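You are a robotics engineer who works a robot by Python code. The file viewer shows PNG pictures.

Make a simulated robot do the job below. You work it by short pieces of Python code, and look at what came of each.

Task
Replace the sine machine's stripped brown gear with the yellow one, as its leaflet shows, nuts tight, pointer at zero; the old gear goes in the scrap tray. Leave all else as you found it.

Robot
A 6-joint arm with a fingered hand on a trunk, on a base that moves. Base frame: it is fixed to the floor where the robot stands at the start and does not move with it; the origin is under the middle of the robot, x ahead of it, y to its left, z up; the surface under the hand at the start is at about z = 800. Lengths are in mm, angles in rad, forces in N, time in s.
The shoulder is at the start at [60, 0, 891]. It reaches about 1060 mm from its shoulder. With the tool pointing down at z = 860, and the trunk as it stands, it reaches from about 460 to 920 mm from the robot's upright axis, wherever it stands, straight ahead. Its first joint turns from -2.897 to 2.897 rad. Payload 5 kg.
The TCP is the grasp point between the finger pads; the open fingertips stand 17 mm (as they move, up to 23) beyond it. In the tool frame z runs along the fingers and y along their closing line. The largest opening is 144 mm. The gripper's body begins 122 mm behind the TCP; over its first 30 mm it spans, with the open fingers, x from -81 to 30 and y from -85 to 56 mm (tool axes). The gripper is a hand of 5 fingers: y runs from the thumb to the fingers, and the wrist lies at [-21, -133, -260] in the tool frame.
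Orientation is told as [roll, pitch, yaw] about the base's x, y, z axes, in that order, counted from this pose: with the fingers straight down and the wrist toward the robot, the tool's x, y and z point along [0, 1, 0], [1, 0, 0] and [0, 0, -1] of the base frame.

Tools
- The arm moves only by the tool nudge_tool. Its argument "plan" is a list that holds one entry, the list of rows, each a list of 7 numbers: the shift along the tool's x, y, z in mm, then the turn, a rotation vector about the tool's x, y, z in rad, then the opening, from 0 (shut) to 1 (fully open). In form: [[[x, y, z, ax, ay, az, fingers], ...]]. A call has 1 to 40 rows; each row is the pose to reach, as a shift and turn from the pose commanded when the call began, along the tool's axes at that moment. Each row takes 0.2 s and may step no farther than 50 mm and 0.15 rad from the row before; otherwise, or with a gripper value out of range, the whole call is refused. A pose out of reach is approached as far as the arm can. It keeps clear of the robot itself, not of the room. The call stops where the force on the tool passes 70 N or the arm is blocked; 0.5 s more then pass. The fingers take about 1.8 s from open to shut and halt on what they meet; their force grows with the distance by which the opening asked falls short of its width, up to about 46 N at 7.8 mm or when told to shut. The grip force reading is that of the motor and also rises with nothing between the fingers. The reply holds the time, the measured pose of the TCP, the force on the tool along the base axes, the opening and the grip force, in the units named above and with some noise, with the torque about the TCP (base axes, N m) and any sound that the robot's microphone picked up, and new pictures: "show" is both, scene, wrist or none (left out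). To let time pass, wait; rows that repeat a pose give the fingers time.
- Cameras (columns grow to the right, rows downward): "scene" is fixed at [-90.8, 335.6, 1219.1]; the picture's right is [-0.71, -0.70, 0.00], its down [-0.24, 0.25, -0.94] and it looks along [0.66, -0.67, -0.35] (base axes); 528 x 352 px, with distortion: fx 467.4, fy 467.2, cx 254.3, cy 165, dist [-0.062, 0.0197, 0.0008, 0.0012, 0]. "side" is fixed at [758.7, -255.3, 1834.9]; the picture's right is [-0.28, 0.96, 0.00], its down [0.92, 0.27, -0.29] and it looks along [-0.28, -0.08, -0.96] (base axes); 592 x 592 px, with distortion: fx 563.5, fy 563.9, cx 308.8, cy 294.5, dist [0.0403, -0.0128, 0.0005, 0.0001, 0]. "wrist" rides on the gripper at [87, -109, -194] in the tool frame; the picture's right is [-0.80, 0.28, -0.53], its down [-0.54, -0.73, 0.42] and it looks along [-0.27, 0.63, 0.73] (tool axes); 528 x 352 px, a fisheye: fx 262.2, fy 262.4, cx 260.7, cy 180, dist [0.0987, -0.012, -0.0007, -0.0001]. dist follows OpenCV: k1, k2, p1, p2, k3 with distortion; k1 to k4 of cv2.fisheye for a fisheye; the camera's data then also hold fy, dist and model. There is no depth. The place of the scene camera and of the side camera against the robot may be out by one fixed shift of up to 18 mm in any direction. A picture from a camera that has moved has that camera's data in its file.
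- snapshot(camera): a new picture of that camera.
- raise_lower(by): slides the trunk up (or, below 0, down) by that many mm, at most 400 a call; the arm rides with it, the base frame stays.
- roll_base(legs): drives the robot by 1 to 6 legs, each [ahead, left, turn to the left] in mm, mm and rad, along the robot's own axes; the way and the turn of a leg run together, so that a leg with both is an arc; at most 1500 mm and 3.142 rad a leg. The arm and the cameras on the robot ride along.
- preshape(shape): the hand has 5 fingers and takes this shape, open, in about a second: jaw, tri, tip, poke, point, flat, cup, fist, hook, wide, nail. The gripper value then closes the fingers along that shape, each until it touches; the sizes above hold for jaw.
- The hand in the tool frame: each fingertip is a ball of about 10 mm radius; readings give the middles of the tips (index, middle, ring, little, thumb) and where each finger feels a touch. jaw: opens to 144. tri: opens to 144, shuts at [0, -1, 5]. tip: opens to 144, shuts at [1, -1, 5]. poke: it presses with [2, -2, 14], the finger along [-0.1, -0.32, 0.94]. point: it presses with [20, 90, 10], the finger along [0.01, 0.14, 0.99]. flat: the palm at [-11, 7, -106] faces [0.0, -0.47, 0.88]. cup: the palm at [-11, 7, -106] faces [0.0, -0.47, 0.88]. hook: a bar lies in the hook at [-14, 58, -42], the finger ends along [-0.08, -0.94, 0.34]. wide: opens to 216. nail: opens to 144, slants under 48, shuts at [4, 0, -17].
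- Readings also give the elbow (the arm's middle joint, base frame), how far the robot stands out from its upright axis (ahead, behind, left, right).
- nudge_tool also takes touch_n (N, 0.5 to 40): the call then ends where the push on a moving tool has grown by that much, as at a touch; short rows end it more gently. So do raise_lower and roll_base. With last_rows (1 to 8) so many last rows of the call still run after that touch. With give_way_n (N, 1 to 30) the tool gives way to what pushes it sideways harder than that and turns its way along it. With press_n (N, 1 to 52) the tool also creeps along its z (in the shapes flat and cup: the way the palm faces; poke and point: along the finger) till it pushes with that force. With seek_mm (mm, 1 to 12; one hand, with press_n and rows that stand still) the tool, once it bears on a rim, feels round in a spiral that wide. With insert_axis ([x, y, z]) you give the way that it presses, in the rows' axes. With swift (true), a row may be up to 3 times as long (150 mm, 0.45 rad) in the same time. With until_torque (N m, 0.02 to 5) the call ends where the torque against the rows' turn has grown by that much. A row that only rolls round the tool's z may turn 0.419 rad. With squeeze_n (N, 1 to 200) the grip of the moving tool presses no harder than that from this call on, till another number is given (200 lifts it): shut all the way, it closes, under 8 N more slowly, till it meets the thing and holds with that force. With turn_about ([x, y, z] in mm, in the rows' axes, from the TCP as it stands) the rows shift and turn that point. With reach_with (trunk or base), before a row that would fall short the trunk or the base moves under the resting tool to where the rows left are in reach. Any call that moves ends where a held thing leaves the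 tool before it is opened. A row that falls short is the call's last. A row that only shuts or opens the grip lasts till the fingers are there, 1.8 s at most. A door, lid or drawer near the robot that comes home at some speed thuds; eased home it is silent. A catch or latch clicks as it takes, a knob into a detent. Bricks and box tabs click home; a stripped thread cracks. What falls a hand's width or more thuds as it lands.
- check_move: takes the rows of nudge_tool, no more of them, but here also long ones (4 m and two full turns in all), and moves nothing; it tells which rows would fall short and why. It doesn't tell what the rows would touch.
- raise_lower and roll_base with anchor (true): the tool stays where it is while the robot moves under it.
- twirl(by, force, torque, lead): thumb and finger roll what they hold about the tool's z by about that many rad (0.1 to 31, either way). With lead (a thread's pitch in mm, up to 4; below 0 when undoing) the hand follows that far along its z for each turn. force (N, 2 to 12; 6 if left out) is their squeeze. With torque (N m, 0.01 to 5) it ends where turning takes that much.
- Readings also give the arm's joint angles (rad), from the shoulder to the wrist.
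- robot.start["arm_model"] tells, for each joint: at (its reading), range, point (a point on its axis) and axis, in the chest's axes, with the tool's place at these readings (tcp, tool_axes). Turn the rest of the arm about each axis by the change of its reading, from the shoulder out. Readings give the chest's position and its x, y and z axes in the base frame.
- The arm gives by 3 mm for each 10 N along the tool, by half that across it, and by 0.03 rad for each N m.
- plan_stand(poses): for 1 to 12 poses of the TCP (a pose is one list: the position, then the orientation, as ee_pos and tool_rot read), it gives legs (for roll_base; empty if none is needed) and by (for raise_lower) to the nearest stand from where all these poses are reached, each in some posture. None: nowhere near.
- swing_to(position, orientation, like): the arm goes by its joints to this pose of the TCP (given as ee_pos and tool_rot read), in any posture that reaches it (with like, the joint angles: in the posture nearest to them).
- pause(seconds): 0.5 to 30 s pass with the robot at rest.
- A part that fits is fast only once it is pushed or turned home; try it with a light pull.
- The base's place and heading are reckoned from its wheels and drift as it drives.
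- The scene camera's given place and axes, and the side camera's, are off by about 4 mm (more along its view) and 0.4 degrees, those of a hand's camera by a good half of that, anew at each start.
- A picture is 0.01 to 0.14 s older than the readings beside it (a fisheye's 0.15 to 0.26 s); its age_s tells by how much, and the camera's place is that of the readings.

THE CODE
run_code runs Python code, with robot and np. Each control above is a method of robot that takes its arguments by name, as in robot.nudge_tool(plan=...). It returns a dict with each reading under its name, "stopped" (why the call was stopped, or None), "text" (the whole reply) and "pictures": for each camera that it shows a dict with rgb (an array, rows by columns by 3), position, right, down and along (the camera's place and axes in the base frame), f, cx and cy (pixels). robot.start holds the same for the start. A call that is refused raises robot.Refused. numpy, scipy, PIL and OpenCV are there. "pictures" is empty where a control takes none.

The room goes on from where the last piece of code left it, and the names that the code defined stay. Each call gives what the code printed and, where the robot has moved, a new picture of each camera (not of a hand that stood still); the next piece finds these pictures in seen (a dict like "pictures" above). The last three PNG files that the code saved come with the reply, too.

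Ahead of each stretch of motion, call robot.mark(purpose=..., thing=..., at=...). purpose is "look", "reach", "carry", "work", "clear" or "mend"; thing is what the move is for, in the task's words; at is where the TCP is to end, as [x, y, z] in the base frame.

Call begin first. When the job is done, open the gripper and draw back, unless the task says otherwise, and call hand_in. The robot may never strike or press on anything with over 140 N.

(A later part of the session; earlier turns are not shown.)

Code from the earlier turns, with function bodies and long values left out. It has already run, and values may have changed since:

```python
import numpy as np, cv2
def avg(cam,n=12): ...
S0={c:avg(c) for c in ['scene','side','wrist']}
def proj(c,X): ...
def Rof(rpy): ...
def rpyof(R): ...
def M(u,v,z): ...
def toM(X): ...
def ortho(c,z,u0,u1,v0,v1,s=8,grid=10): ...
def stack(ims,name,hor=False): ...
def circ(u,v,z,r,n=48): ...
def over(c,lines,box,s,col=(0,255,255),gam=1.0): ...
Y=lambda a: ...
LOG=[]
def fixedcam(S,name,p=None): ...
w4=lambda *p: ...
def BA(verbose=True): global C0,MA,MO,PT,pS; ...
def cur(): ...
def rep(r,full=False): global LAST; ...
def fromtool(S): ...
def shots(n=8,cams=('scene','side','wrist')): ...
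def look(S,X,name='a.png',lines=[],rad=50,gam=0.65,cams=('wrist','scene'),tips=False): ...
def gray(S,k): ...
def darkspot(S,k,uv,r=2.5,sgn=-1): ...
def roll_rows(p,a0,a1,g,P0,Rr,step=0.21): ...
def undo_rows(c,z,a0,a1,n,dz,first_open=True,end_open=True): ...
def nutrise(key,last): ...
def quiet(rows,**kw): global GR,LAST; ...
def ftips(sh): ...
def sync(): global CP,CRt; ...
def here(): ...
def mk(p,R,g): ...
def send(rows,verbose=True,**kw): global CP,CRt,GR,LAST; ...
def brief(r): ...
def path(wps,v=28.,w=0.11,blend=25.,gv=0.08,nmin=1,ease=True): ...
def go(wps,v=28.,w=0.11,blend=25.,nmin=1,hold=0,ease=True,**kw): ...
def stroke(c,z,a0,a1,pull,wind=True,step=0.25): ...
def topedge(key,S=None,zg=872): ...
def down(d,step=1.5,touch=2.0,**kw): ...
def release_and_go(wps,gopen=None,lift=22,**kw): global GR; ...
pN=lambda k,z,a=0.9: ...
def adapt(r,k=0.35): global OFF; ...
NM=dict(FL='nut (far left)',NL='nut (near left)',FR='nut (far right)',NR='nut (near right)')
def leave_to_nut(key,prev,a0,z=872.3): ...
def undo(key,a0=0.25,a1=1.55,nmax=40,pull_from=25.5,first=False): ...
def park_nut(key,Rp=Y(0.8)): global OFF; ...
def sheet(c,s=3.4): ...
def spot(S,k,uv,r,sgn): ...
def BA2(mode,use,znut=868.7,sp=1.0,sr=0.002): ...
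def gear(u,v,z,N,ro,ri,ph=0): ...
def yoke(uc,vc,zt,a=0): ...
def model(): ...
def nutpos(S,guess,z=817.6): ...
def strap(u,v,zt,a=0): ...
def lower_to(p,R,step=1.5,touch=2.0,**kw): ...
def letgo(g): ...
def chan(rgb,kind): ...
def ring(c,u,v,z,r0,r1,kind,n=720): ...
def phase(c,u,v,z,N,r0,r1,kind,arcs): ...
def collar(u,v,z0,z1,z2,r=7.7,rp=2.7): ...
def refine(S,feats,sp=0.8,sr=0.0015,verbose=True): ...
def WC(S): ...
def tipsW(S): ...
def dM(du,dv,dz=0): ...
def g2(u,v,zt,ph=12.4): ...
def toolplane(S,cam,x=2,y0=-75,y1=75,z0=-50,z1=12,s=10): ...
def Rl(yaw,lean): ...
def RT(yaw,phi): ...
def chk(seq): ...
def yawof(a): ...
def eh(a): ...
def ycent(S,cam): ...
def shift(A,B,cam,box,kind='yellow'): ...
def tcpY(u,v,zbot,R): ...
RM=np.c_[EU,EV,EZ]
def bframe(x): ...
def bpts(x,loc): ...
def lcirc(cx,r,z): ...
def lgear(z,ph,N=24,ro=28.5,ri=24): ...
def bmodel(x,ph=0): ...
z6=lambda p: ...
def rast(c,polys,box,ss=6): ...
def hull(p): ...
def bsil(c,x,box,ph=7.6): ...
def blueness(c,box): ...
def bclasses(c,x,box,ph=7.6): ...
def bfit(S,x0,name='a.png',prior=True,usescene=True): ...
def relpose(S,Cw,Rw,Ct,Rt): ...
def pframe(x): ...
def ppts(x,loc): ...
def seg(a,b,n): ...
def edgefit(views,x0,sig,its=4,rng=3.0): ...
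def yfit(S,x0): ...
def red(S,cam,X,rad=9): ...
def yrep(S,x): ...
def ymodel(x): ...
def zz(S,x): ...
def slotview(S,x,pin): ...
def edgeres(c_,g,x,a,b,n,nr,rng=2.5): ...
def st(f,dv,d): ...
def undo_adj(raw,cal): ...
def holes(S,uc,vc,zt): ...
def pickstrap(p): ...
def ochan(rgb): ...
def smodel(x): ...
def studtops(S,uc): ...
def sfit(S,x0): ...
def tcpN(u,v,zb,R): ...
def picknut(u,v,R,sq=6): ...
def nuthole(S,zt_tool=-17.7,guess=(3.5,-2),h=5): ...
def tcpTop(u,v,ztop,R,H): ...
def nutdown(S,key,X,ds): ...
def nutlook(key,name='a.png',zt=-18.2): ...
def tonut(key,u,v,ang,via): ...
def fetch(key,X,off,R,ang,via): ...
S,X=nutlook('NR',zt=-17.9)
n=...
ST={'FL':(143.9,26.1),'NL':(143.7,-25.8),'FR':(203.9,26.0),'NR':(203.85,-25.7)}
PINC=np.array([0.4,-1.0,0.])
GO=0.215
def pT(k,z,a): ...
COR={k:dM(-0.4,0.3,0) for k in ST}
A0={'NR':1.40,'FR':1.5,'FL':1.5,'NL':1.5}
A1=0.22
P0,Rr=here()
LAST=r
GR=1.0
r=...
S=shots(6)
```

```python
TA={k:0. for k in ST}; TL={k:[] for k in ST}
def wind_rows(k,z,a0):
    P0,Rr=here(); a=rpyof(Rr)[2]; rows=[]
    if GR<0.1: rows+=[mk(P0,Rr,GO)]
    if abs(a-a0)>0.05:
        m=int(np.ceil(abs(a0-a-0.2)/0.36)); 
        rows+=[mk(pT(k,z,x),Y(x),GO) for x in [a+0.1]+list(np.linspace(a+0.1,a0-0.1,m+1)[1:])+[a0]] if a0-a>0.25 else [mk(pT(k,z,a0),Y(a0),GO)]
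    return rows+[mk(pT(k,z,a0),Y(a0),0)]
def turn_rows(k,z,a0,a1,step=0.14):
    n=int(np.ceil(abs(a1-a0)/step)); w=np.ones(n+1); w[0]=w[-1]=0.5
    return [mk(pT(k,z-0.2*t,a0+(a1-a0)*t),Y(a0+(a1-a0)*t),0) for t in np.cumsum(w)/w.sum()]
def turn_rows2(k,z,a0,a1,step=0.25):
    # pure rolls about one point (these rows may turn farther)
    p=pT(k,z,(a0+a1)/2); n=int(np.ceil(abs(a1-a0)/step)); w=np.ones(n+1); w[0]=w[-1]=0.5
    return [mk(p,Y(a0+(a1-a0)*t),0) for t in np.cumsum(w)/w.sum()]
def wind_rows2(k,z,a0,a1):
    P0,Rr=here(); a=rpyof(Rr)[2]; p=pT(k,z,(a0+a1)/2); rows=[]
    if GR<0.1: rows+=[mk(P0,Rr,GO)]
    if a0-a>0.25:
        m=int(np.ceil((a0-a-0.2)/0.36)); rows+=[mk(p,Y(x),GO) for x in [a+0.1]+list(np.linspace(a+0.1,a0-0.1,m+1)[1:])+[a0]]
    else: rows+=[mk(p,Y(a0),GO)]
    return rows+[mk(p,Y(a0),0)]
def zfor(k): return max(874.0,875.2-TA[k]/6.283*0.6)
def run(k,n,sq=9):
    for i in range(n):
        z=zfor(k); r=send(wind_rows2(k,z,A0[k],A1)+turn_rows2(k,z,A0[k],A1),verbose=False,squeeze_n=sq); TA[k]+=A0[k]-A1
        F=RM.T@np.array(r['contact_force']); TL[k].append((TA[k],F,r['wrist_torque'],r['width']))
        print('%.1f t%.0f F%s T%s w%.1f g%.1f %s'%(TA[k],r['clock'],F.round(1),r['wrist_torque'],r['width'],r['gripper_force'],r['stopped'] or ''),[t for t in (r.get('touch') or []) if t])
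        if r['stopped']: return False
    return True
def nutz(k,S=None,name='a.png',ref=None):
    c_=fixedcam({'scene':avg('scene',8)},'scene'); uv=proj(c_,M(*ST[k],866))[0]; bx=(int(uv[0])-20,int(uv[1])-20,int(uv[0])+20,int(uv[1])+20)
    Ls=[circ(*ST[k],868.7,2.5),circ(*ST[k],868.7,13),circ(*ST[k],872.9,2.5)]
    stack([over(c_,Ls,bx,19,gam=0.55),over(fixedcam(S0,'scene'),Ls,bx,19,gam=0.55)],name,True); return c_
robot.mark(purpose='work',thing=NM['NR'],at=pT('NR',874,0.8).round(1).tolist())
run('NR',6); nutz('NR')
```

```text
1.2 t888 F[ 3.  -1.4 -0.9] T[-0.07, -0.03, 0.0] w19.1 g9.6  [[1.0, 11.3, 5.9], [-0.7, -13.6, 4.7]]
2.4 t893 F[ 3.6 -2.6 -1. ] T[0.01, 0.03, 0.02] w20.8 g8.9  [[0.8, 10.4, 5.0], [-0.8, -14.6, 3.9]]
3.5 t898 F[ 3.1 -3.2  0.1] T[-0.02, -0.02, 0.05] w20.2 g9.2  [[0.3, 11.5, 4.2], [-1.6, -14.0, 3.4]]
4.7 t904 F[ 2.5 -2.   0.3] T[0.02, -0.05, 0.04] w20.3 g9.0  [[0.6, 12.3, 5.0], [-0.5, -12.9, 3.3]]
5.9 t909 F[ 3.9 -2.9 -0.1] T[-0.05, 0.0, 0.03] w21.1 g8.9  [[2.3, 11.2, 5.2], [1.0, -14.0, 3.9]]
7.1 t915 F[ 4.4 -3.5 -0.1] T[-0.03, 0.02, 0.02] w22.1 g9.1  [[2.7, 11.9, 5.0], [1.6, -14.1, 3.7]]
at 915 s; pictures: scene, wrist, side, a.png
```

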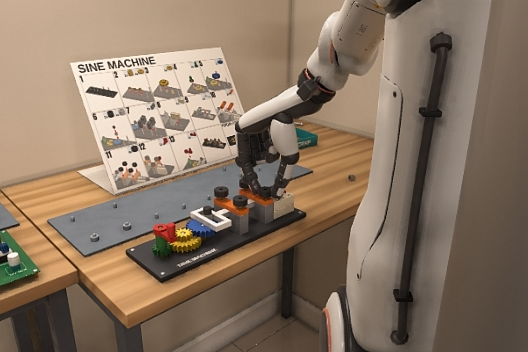

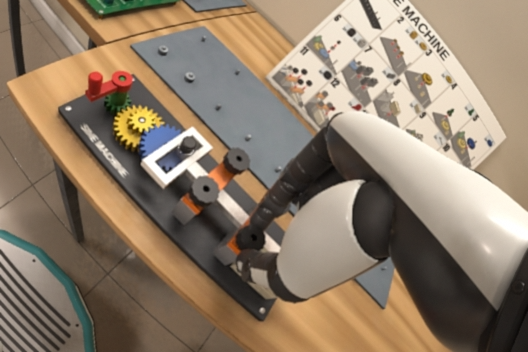

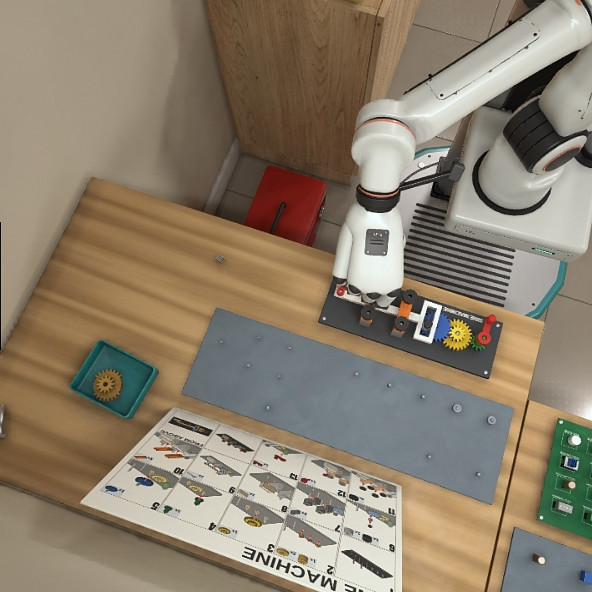

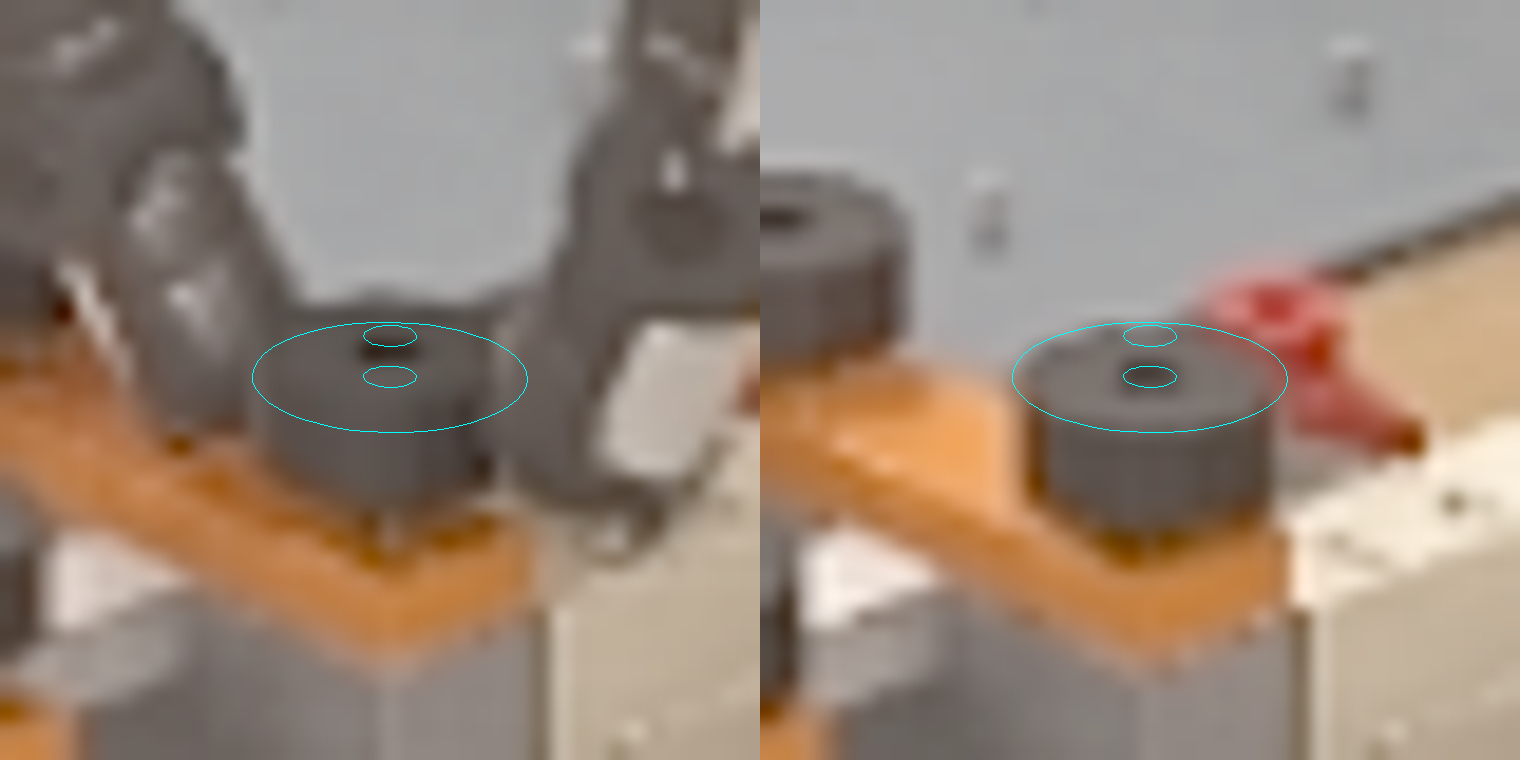

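```python
COR['NR']=COR['NR']+dM(0.5,-0.4,0)
run('NR',13); nutz('NR')
```

```text
8.3 t920 F[ 3.6 -2.5 -0.8] T[-0.01, 0.03, 0.04] w19.8 g8.7  [[3.3, 12.2, 5.1], [1.4, -12.7, 3.4]]
9.4 t926 F[ 3.4 -0.1  0. ] T[-0.02, 0.01, -0.01] w18.4 g8.6  [[3.7, 12.5, 6.1], [1.2, -13.0, 3.9]]
10.6 t930 F[ 2.3 -0.2  0.6] T[-0.05, 0.0, 0.03] w20.9 g8.6  [[3.0, 12.4, 6.0], [1.3, -13.8, 3.9]]
11.8 t935 F[ 3.6  1.  -1.2] T[-0.03, -0.03, 0.02] w20.4 g9.0  [[2.9, 12.6, 6.2], [0.9, -13.4, 4.6]]
13.0 t940 F[ 1.7  0.5 -0.6] T[0.0, -0.02, -0.01] w19.1 g8.9  [[2.7, 13.2, 6.6], [0.8, -13.9, 4.1]]
14.2 t945 F[ 2.3 -1.2  0.2] T[0.01, -0.05, 0.03] w19.4 g9.2  [[3.1, 12.6, 8.6], [0.1, -13.8, 4.8]]
15.3 t950 F[ 3.4  0.6 -0.3] T[-0.03, 0.0, 0.0] w19.0 g9.0  [[2.3, 11.3, 5.8], [0.8, -13.2, 4.0]]
16.5 t955 F[2.8 1.2 0.3] T[0.01, -0.02, 0.06] w18.1 g9.3  [[2.7, 12.5, 7.0], [1.3, -14.0, 3.9]]
17.7 t959 F[ 4.5 -2.7  0.7] T[-0.03, 0.03, 0.01] w23.0 g9.0  [[3.1, 12.1, 5.3], [0.7, -12.1, 4.2]]
18.9 t965 F[ 3.1 -0.5 -0.5] T[-0.04, -0.01, 0.03] w20.2 g9.1  [[2.4, 11.9, 4.9], [1.0, -13.1, 4.4]]
20.1 t970 F[3.9 0.9 0. ] T[-0.04, 0.0, 0.02] w19.1 g9.1  [[1.6, 12.4, 5.8], [0.7, -13.4, 4.0]]
21.2 t974 F[ 2.3 -0.9  0.4] T[-0.03, -0.02, 0.02] w20.1 g9.5  [[2.9, 13.3, 7.1], [1.6, -13.4, 4.0]]
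22.4 t979 F[ 1.9 -1.   0.1] T[0.0, 0.04, 0.02] w21.0 g8.8  [[3.2, 11.9, 5.8], [1.3, -13.1, 3.4]]
at 979 s; pictures: scene, wrist, side, a.png
```

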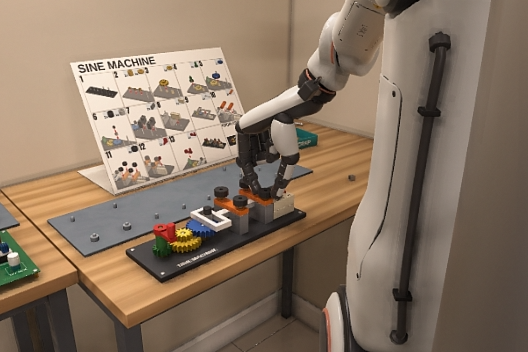

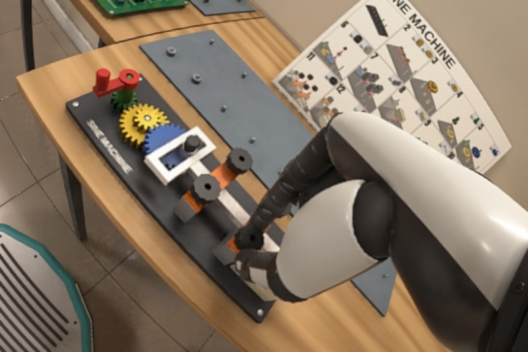

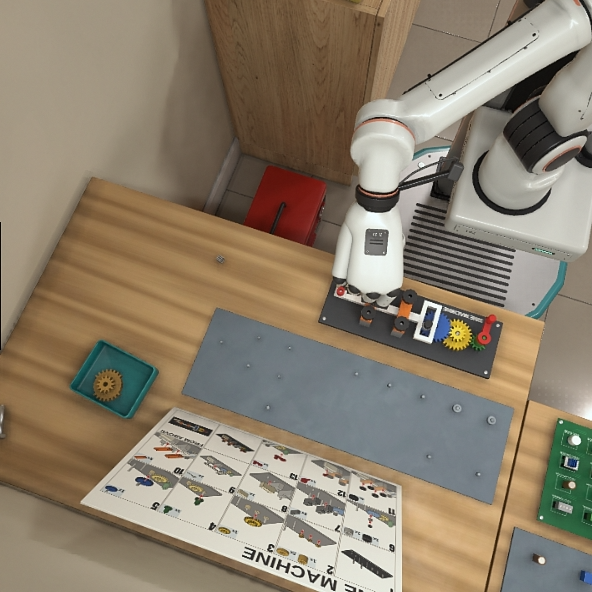

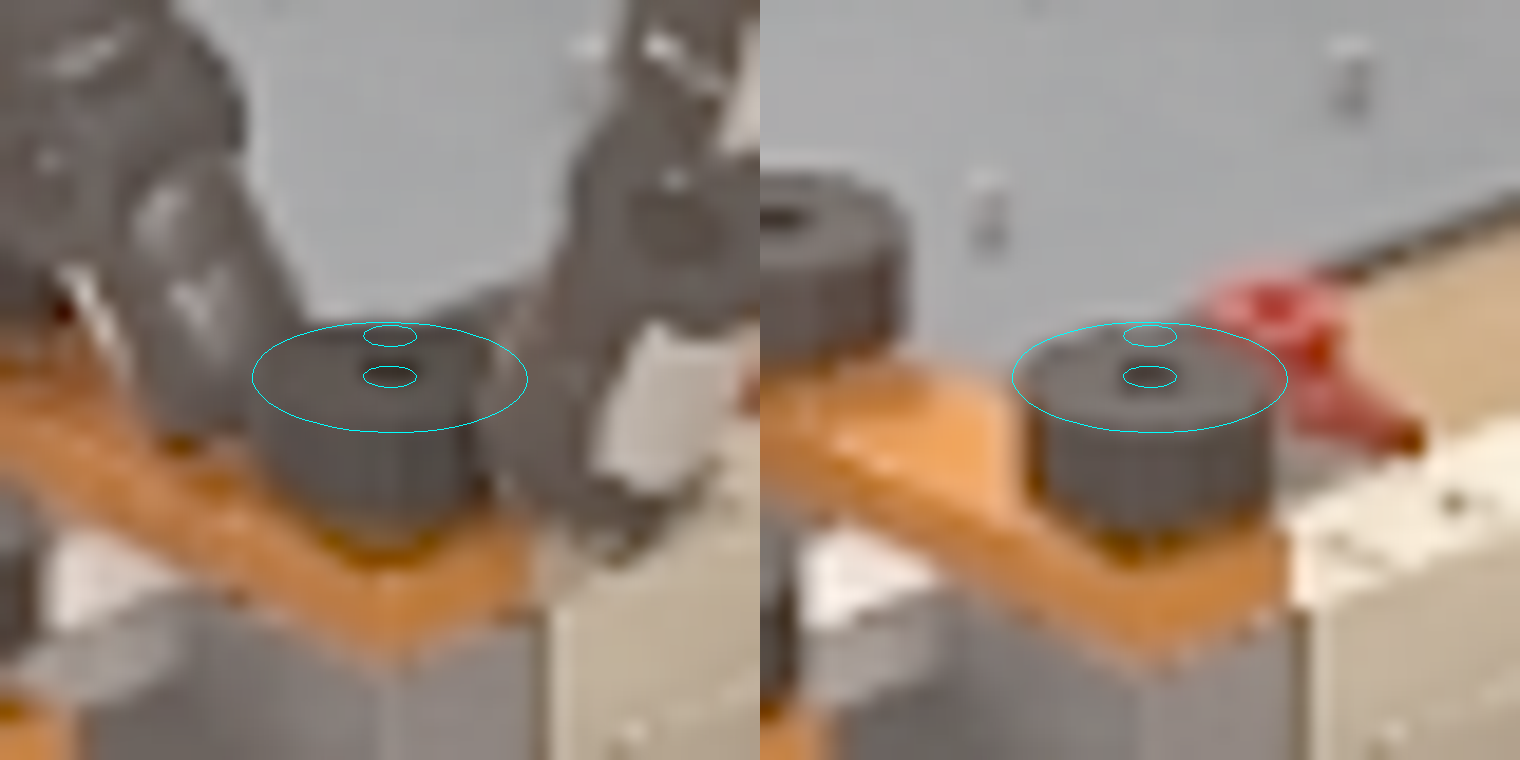

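```python
def guarded(k,n,sq=11,tq=0.09,a1=None,z=874.0,step=0.2):
    a1=A1 if a1 is None else a1
    for i in range(n):
        r=send(wind_rows2(k,z,A0[k],a1),verbose=False,squeeze_n=sq); T0=r['wrist_torque'][2]
        r=send(turn_rows2(k,z,A0[k],a1,step),verbose=False,until_torque=tq); a=r['tool_rot'][2]; TA[k]+=A0[k]-a
        F=RM.T@np.array(r['contact_force'])
        print('%.1f t%.0f yaw%.2f F%s T0 %.2f T%s w%.1f g%.1f %s'%(TA[k],r['clock'],a,F.round(1),T0,r['wrist_torque'],r['width'],r['gripper_force'],(r['stopped'] or '')[:110]),[t for t in (r.get('touch') or []) if t])
        if r['stopped']: return r
    return None
r=guarded('NR',6); nutz('NR')
```

```text
23.6 t985 yaw0.22 F[ 1.9 -1.7 -0.1] T0 0.01 T[-0.01, 0.06, 0.03] w19.2 g11.7  [[3.0, 11.8, 6.3], [0.4, -13.3, 4.6]]
24.8 t990 yaw0.22 F[ 3.5 -0.7 -0.5] T0 -0.02 T[-0.04, -0.02, 0.04] w19.9 g11.0  [[2.8, 12.8, 5.9], [1.3, -12.4, 3.8]]
26.0 t996 yaw0.22 F[4.5 0.9 0.1] T0 -0.02 T[0.01, -0.02, 0.02] w17.1 g11.2  [[3.0, 12.5, 6.1], [1.4, -13.0, 4.7]]
27.1 t1001 yaw0.22 F[ 2.3 -1.3  0.1] T0 -0.04 T[0.02, -0.02, 0.03] w18.4 g11.3  [[3.3, 11.6, 7.1], [0.8, -14.0, 3.4]]
28.3 t1006 yaw0.22 F[3.4 0.2 0.7] T0 -0.05 T[0.02, -0.04, 0.09] w16.9 g10.9  [[2.6, 11.9, 7.6], [1.0, -14.3, 4.3]]
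29.5 t1012 yaw0.23 F[2.9 1.  0.5] T0 -0.02 T[-0.04, -0.05, 0.12] w18.7 g11.3 stopped in row 7: the torque grew by the amount asked; the commanded pose is now the measured one [[1.7, 11.3, 6.3], [1.2, -14.0, 3.5]]
at 1012 s; pictures: scene, wrist, side, a.png
```

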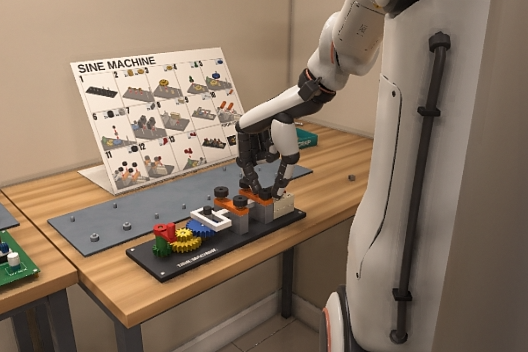

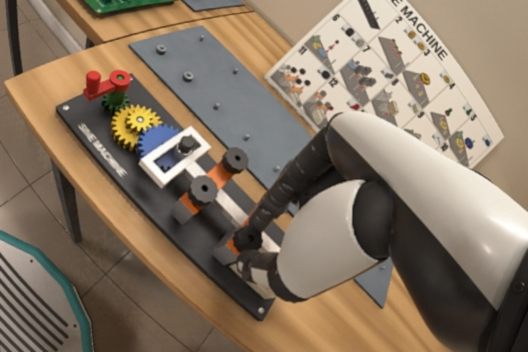

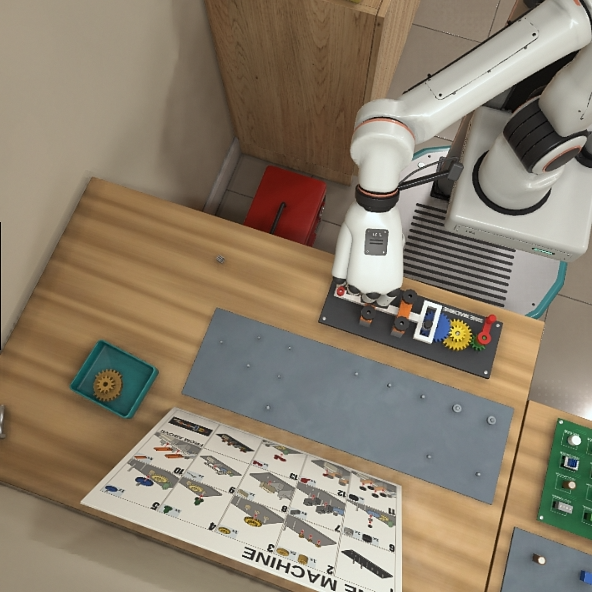

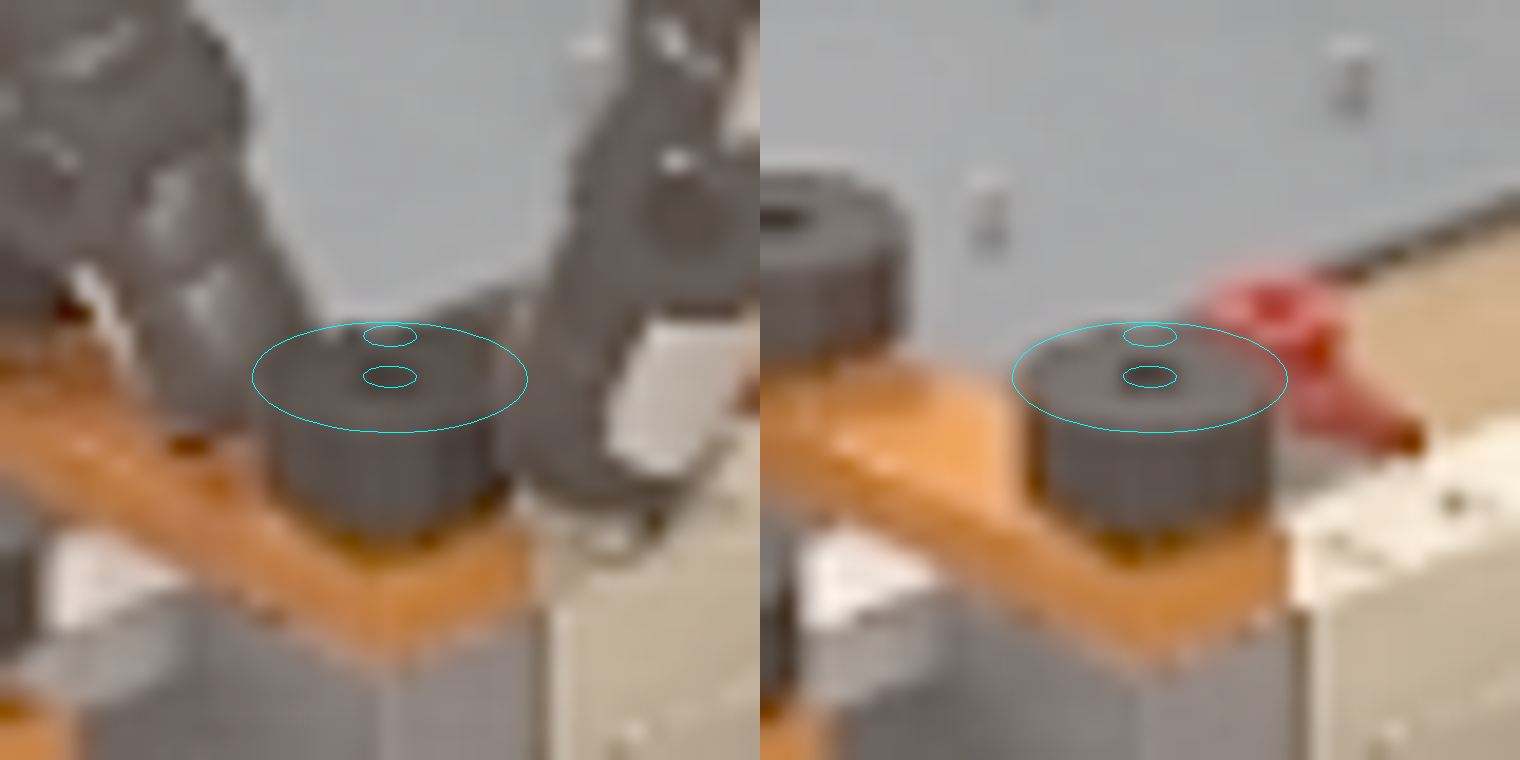

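```python
import inspect
print(TA,COR,A0,A1,GO,NM)
print(here())
```

```text
{'FL': 0.0, 'NL': 0.0, 'FR': 0.0, 'NR': 29.49} {'FL': array([0.32, 0.39, 0.  ]), 'NL': array([0.32, 0.39, 0.  ]), 'FR': array([0.32, 0.39, 0.  ]), 'NR': array([-0.1, -0.1,  0. ])} {'NR': 1.4, 'FR': 1.5, 'FL': 1.5, 'NL': 1.5} 0.22 0.215 {'FL': 'nut (far left)', 'NL': 'nut (near left)', 'FR': 'nut (far right)', 'NR': 'nut (near right)'}
(array([ 434.74, -227.96,  873.97]), array([[-0.22,  0.97, -0.  ],
       [ 0.97,  0.22, -0.  ],
       [-0.  , -0.  , -1.  ]]))
at 1012 s; pictures: none, as the robot has not moved
```

```python
for L in LOG[-10:]:
    print(L['clock'],toM(L['ee_pos']).round(1),L['tool_rot'],L['contact_force'],L['wrist_torque'],L['width'],L['gripper_force'],L.get('sound'),(L['stopped'] or '')[:200])
print(LAST['text'])
print(PINC)
S=shots(2)
from PIL import Image
for c in ['scene','side','wrist']:
    Image.fromarray(robot.snapshot(camera=c)['pictures'][c]['rgb']).resize((1056,704) if c!='side' else (900,900)).save(c+'.png')
```

```text
988.5 [204.3 -23.1 873.9] [0.0, 0.0, 1.397] [1.0, 1.4, -0.1] [0.02, 0.0, -0.02] 19.3 11.2 None 
990.3 [205.8 -26.2 873.9] [-0.001, 0.007, 0.223] [-0.9, -3.5, -0.5] [-0.04, -0.02, 0.04] 19.9 11.0 None 
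993.6 [205.1 -22.9 874.9] [0.0, -0.003, 1.394] [2.3, 1.3, 0.6] [0.04, -0.02, -0.02] 18.5 11.0 None 
995.5 [205.3 -25.4 873.7] [0.0, 0.002, 0.222] [0.7, -4.5, 0.1] [0.01, -0.02, 0.02] 17.1 11.2 None 
999.2 [203.7 -23.5 874.5] [-0.001, -0.004, 1.398] [1.8, 1.7, -0.5] [0.04, -0.03, -0.04] 18.4 10.7 None 
1001.0 [204.7 -24.5 873.2] [0.009, 0.002, 0.219] [-1.4, -2.2, 0.1] [0.02, -0.02, 0.03] 18.4 11.3 None 
1004.7 [202.9 -23.1 873.2] [-0.002, -0.006, 1.402] [1.5, 2.2, 0.3] [0.04, -0.02, -0.05] 18.8 11.1 None 
1006.5 [205.5 -24.2 874.2] [0.001, 0.003, 0.218] [0.0, -3.4, 0.7] [0.02, -0.04, 0.09] 16.9 10.9 None 
1009.8 [203.9 -23.7 873.3] [0.0, -0.003, 1.396] [3.1, 1.7, -0.7] [0.0, -0.02, -0.02] 20.1 11.5 None 
1012.1 [205.7 -24.3 874.5] [-0.001, 0.003, 0.228] [0.9, -2.9, 0.5] [-0.04, -0.05, 0.12] 18.7 11.3 None stopped in row 7: the torque grew by the amount asked; the commanded pose is now the measured one
clock: 1012.1
ee_pos: [435.1, -228.6, 874.5]
tool_rot: [-0.001, 0.003, 0.228]
contact_force: [0.9, -2.9, 0.5]
wrist_torque: [-0.04, -0.05, 0.12]
width: 18.7
gripper_force: 11.3
shape: tip
fingertips: [[1.2, 18.7, 5.9], [-12.6, -3.0, -84.1], [-35.8, -6.1, -92.9], [-52.5, -8.0, -100.9], [-2.4, -22.1, 3.5]]
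touch: [[1.7, 11.3, 6.3], -, -, -, [1.2, -14.0, 3.5]]
joint angles: [0.841, -0.173, 0.0, 2.114, 0.375, 1.147, -1.712]
elbow: [45.3, 16.9, 1248.1]
joints allow a turn about the tool's z of: [0.698, -1.222]
trunk travel left (down, up): [-300.0, 290.0]
robot x, y, heading: [-1.4, -1.3, 0.001]
stands out: [500.0, 319.0, 319.0, 340.0]
chest position: [0.1, -0.5, 890.3]
chest axes: [[1.0, 0.0, -0.0003], [0.0, 1.0, 0.0004], [0.0003, -0.0004, 1.0]]
stopped in row 7: the torque grew by the amount asked; the commanded pose is now the measured one
[ 0.4 -1.   0. ]
at 1012 s; pictures: scene.png, side.png, wrist.png
```

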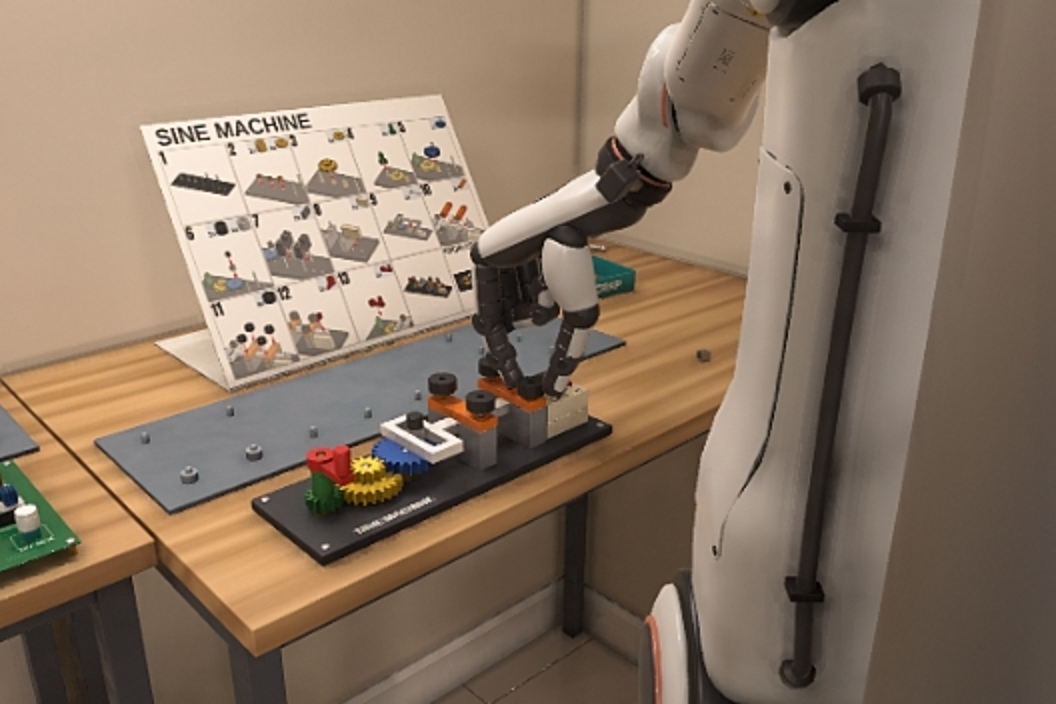

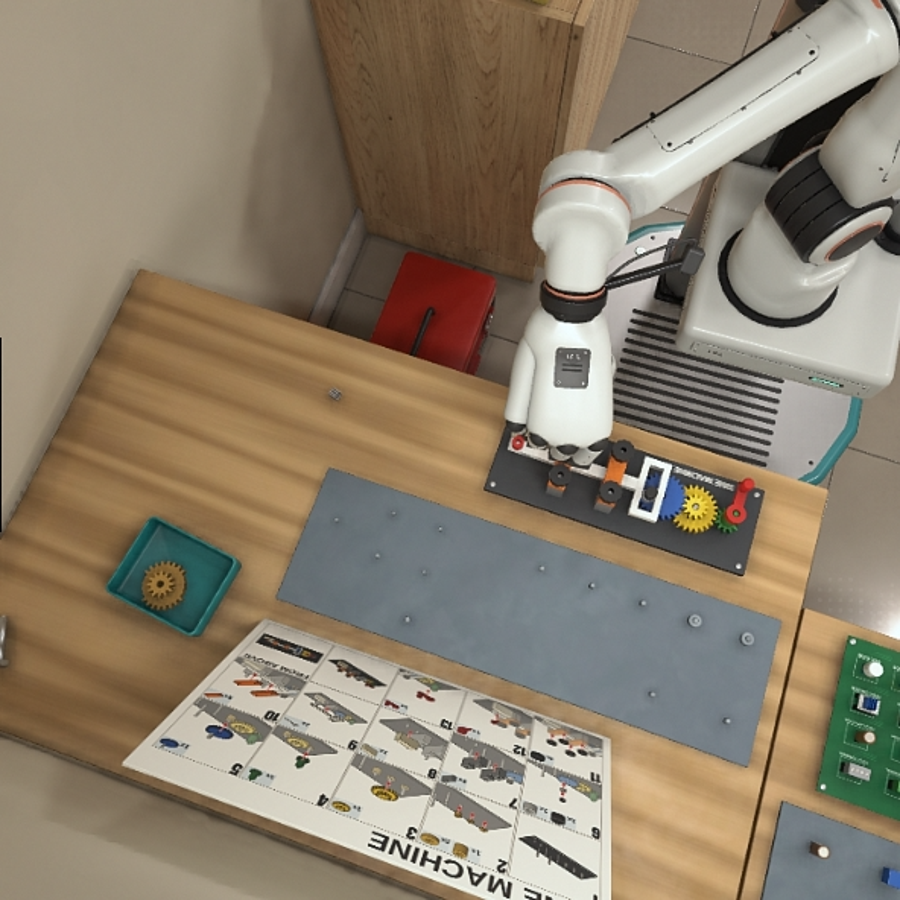

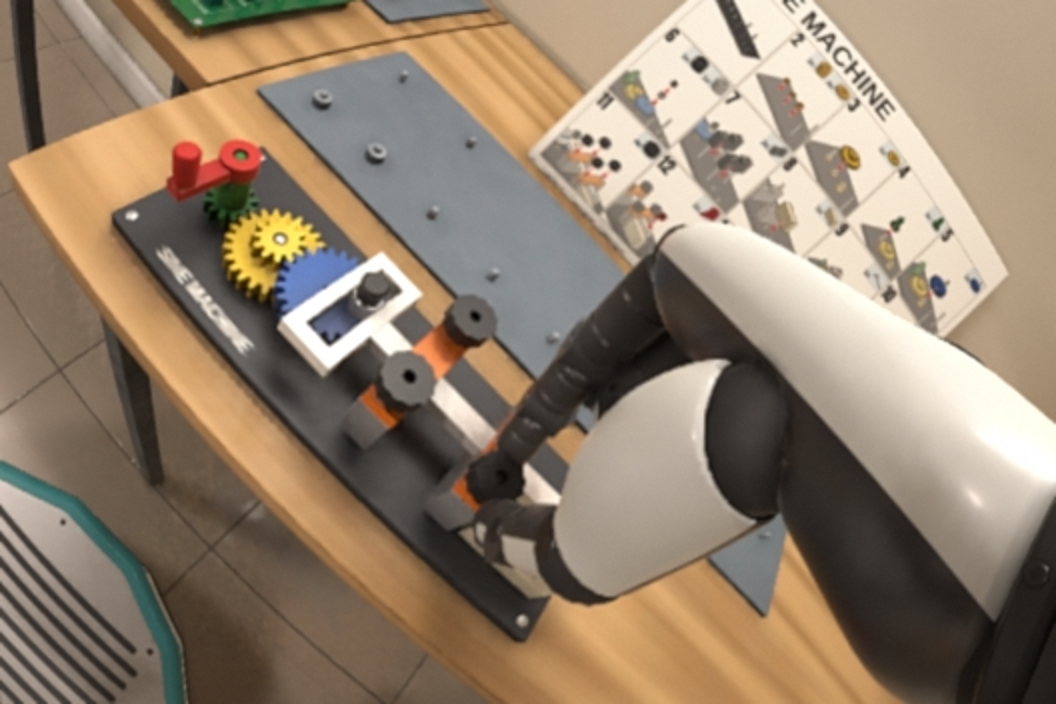

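```python
P0,R0=here()
for a in [0.15,0.1,0.05,0.0,-0.05,-0.1,-0.2]:
    c=robot.check_move(plan=[[mk(P0,Y(a),0)]]); print(a,c['text'][:160].replace('\n',' '))
print(robot.start['arm_model'])
```

```text
0.15 every row is in reach fingertips at the last pose, as now bent (base frame): [[452.0, -220.0, 868.0], [436.0, -241.0, 958.0], [442.0, -264.0, 967.0], [446.0, -2
0.1 every row is in reach fingertips at the last pose, as now bent (base frame): [[452.0, -221.0, 868.0], [436.0, -241.0, 958.0], [441.0, -264.0, 967.0], [444.0, -2
0.05 every row is in reach fingertips at the last pose, as now bent (base frame): [[453.0, -222.0, 868.0], [435.0, -241.0, 958.0], [439.0, -265.0, 967.0], [441.0, -2
0.0 every row is in reach fingertips at the last pose, as now bent (base frame): [[453.0, -223.0, 868.0], [434.0, -241.0, 958.0], [437.0, -265.0, 967.0], [439.0, -2
-0.05 every row is in reach fingertips at the last pose, as now bent (base frame): [[453.0, -224.0, 868.0], [434.0, -241.0, 958.0], [435.0, -265.0, 967.0], [436.0, -2
-0.1 every row is in reach fingertips at the last pose, as now bent (base frame): [[453.0, -225.0, 868.0], [433.0, -241.0, 958.0], [433.0, -265.0, 967.0], [433.0, -2
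-0.2 every row is in reach fingertips at the last pose, as now bent (base frame): [[454.0, -227.0, 868.0], [432.0, -240.0, 958.0], [430.0, -264.0, 967.0], [428.0, -2
{'at': [0.79482, -0.39898, 0.0, 1.83783, 0.03787, 1.4872, -1.2713], 'range': [[-2.86234, 2.86234], [-1.46608, 2.05949], [0.0, 0.0], [0.03491, 2.56563], [-2.86234, 2.86234], [-2.86234, 2.86234], [-3.00197, 3.00197]], 'point': [[60.0, -0.1, -171.4], [59.9, -0.1, 0.2], [31.1, 29.3, 98.0], [-11.1, 72.2, 341.4], [76.5, -17.0, 397.5], [270.2, -214.4, 434.2], [312.3, -214.4, 378.3]], 'axis': [[0.0001, 0.0001, -1.0], [0.7137, 0.7004, 0.0001], [0.0, 0.0, 0.0], [0.7137, 0.7004, 0.0001], [0.6943, -0.7075, 0.1316], [0.9618, 0.2553, 0.0984], [0.6017, -0.0001, -0.7987]], 'slides': [False, False, False, False, False, False, False], 'tcp': [403.5, -193.1, 174.0], 'tool_axes': [[0.0003, 1.0, 0.0001], [1.0, -0.0003, -0.0001], [-0.0001, 0.0001, -1.0]]}
at 1012 s; pictures: scene, wrist, side
```

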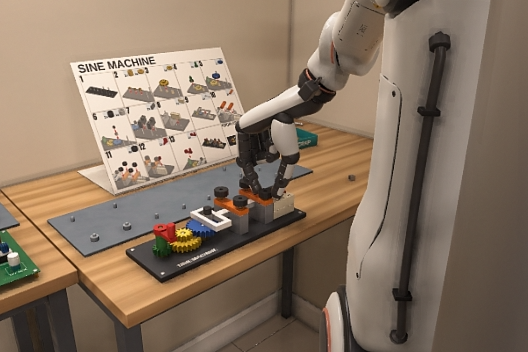

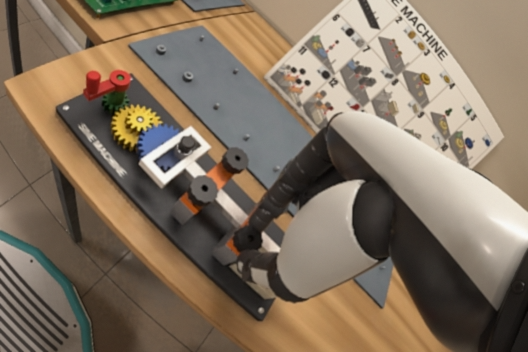

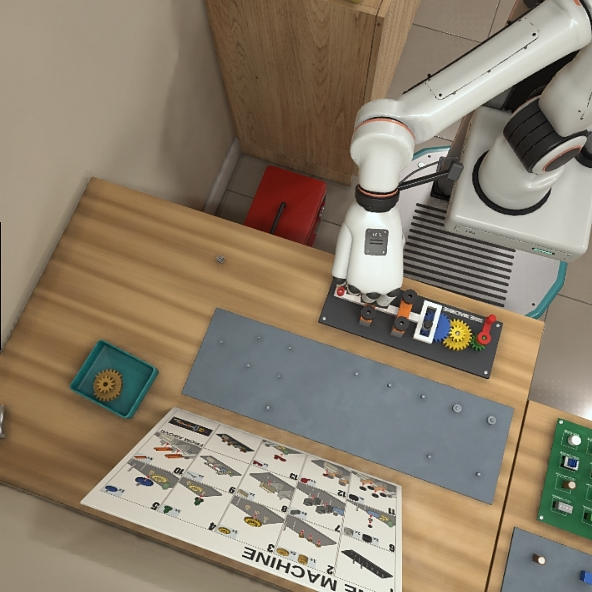

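```python
Wb=avg('wrist',6)
P0,R0=here(); a0=rpyof(R0)[2]
robot.mark(purpose='work',thing=NM['NR'],at=P0.tolist())
rows=[mk(P0,Y(a0-x),0) for x in (0.0,0.03,0.09,0.16,0.23,0.30,0.34,0.34)]
r=send(rows,squeeze_n=17,until_torque=0.08)
TA['NR']+=a0-r['tool_rot'][2]; print(TA['NR'],r['touch'])
Wa=avg('wrist',6)
bx=(205,200,290,285)
def crop(p,bx,s=9,gam=0.5):
    im=np.clip(np.asarray(p['rgb'],float)[bx[1]:bx[3],bx[0]:bx[2]]/255,0,1)**gam
    return Image.fromarray((im*255).astype(np.uint8)).resize(((bx[2]-bx[0])*s,(bx[3]-bx[1])*s),Image.BICUBIC)
stack([crop(Wb,bx),crop(Wa,bx)],'a.png',True)
```

```text
t1013.9 M[206.5, -26.3, 874.4] rpy[0.001, 0.0, -0.109] off[-1.8, -0.9, 0.5] F[-3.5, -5.4, 1.0] T[0.02, 0.01, 0.18] w17.5 g17.5 [[2.3, 10.3, 6.4], [0.6, -14.1, 4.5]]  
29.599 [[2.3, 10.3, 6.4], None, None, None, [0.6, -14.1, 4.5]]
at 1014 s; pictures: scene, wrist, side, a.png
```

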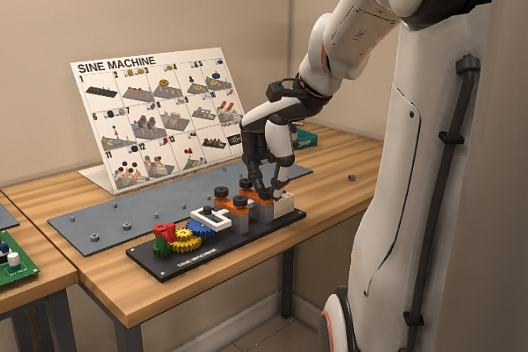

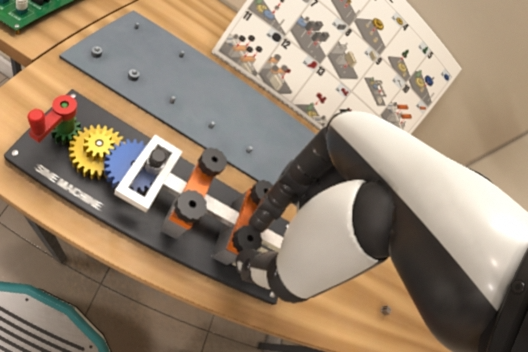

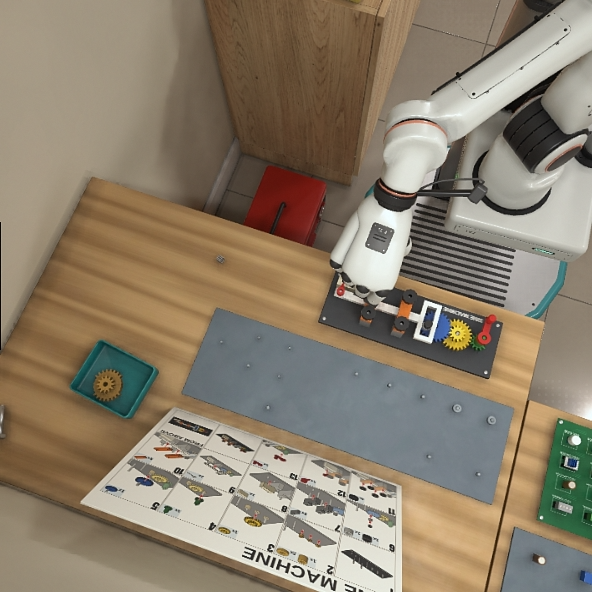

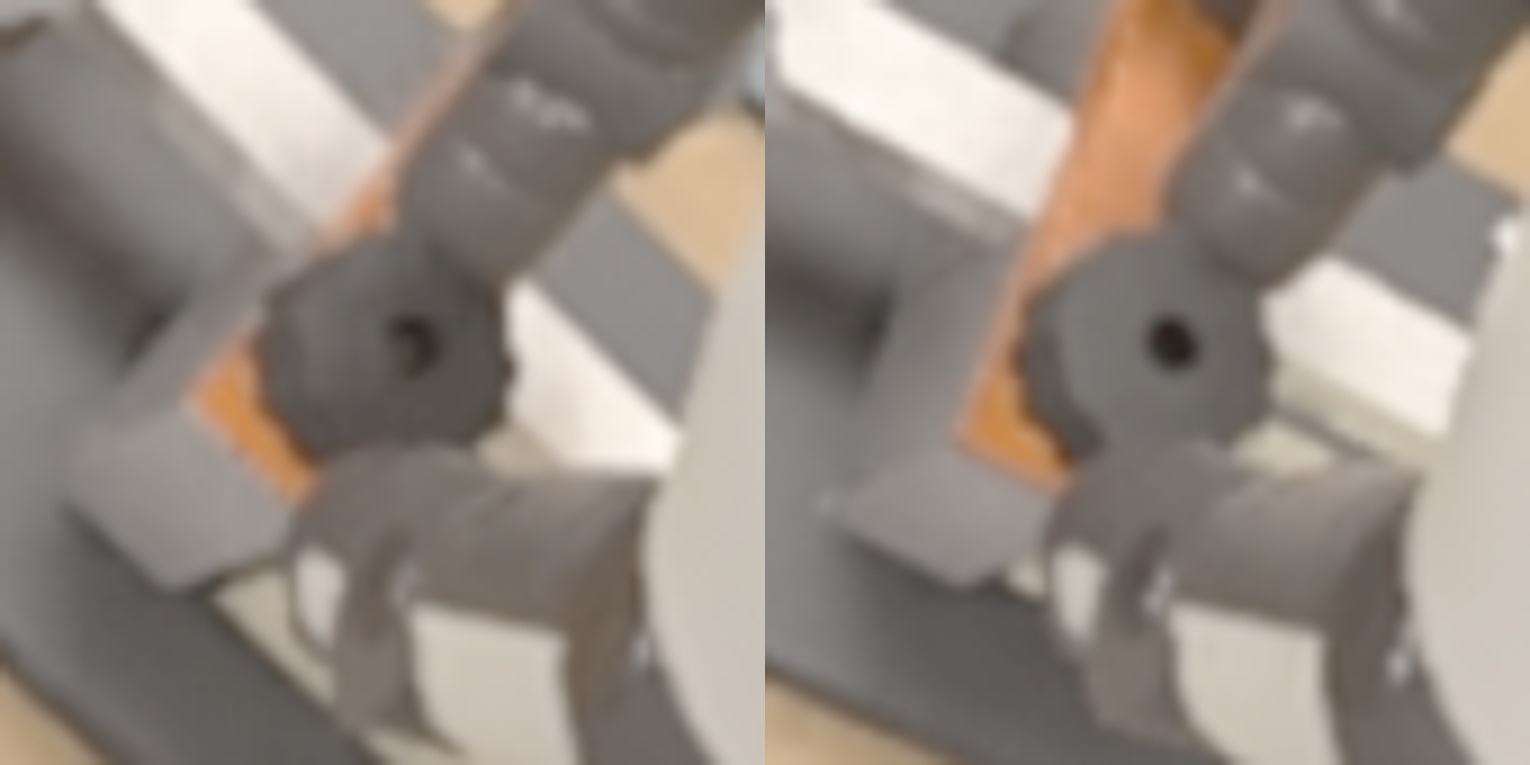

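```python
print(a0,rpyof(here()[1]),TA,np.round(rows,3)); print(LAST['text'][-600:])
```

```text
0.0 [ 0.    0.   -0.34] {'FL': 0.0, 'NL': 0.0, 'FR': 0.0, 'NR': np.float64(29.599)} [[0.   0.   0.   0.   0.   0.   0.  ]
 [0.   0.   0.   0.   0.   0.03 0.  ]
 [0.   0.   0.   0.   0.   0.09 0.  ]
 [0.   0.   0.   0.   0.   0.16 0.  ]
 [0.   0.   0.   0.   0.   0.23 0.  ]
 [0.   0.   0.   0.   0.   0.3  0.  ]
 [0.   0.   0.   0.   0.   0.34 0.  ]
 [0.   0.   0.   0.   0.   0.34 0.  ]]
 17.5
gripper_force: 17.5
shape: tip
fingertips: [[0.5, 17.8, 6.2], [-12.6, -3.0, -84.1], [-35.8, -6.1, -92.9], [-52.5, -8.0, -100.9], [-2.4, -22.1, 3.5]]
touch: [[2.3, 10.3, 6.4], -, -, -, [0.6, -14.1, 4.5]]
joint angles: [0.78, -0.284, 0.0, 2.213, 0.337, 0.894, -1.234]
elbow: [16.8, 45.7, 1239.4]
joints allow a turn about the tool's z of: [0.349, -1.571]
trunk travel left (down, up): [-300.0, 290.0]
robot x, y, heading: [-1.4, -1.3, 0.001]
stands out: [494.0, 319.0, 319.0, 322.0]
chest position: [-0.3, -0.6, 890.3]
chest axes: [[1.0, -0.0001, 0.0], [0.0001, 1.0, 0.0004], [0.0, -0.0004, 1.0]]
at 1014 s; pictures: none, as the robot has not moved
```

```python
R0=np.array([[0,1,0],[1,0,0],[0,0,-1.]])
TA['NR']=29.83
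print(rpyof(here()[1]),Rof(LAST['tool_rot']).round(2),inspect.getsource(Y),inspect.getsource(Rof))
import types,dis
used={}
def names(co):
    s={i.argval for i in dis.get_instructions(co) if i.opname=='LOAD_GLOBAL'}
    for c_ in co.co_consts:
        if isinstance(c_,types.CodeType): s|=names(c_)
    return s
for n_,f_ in list(globals().items()):
    if isinstance(f_,types.FunctionType) and f_.__globals__ is globals():
        for g_ in names(f_.__code__):
            if g_ in globals() and not isinstance(globals()[g_],(types.FunctionType,types.ModuleType,type)): used.setdefault(g_,[]).append(n_)
print({k:len(v) if len(v)>2 else v for k,v in used.items()})
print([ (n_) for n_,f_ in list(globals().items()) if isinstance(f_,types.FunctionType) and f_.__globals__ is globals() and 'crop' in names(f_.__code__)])
```

```text
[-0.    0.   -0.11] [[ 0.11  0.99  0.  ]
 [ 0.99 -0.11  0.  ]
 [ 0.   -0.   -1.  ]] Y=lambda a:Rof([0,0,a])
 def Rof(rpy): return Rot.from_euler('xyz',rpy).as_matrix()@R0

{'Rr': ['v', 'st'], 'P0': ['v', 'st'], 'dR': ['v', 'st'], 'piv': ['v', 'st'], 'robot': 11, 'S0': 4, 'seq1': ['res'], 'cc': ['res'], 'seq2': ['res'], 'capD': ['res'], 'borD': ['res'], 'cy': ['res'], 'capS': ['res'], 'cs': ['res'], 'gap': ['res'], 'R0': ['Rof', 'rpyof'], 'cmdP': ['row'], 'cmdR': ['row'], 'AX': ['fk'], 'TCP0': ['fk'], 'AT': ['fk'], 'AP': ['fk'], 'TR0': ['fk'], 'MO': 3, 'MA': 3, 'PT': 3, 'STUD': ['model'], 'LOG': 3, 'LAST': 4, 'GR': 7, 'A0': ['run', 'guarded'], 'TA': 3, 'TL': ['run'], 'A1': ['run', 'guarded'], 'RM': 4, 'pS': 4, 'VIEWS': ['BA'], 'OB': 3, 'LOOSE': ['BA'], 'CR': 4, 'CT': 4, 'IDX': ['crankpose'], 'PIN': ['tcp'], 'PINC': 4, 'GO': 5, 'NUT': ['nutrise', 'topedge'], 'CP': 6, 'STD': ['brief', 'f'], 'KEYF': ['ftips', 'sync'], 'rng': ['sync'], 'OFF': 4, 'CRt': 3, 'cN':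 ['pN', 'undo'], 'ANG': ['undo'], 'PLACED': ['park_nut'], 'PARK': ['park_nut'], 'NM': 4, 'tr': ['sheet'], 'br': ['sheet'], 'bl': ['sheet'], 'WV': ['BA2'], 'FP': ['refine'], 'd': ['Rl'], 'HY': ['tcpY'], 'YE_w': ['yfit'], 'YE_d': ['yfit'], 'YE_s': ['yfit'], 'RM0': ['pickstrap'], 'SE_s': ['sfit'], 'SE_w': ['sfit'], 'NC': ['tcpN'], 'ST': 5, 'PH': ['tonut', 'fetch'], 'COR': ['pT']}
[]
at 1014 s; pictures: none, as the robot has not moved
```

```python
def SW(W,L): return dict(wrist=W,P=np.array(L['ee_pos'],float),R=Rof(L['tool_rot']))
Sb=SW(Wb,LOG[-2]); Sa=SW(avg('wrist',16),LOG[-1])
ims=[]
for S_ in (Sb,Sa):
    refine(S_,['scrFL','scrNL','axle2','pegA','pegB','peg3'])
    c_=WC(S_); c_=dict(c_); c_['rgb']=(np.clip(c_['rgb']/255.*1.6,0,1)**0.55*255).astype(np.uint8)
    ims.append(ortho(c_,868.7,180,226,-49,-3,16,grid=0))
stack(ims,'a.png',True)
ims=[]
for S_ in (Sb,Sa):
    c_=WC(S_); c_=dict(c_); c_['rgb']=(np.clip(c_['rgb']/255.*1.6,0,1)**0.55*255).astype(np.uint8)
    ims.append(ortho(c_,872.9,120,166,-49,-3,16,grid=0))
stack(ims,'b.png',True)
```

```text
refined [206.25 -24.94 875.01] vs ee [ 0.6  -0.68  0.51] {'scrFL': [-0.7, -0.1], 'scrNL': [0.1, -0.1], 'axle2': [-0.0, -0.0], 'pegA': [0.3, -0.1], 'pegB': [0.4, 0.1], 'peg3': [-0.1, 0.7]}
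refined [206.14 -26.67 873.89] vs ee [-0.41 -0.35 -0.51] {'axle2': [0.4, 0.2], 'pegB': [-0.6, -0.8], 'peg3': [-0.1, 0.1]}
at 1014 s; pictures: a.png, b.png
```

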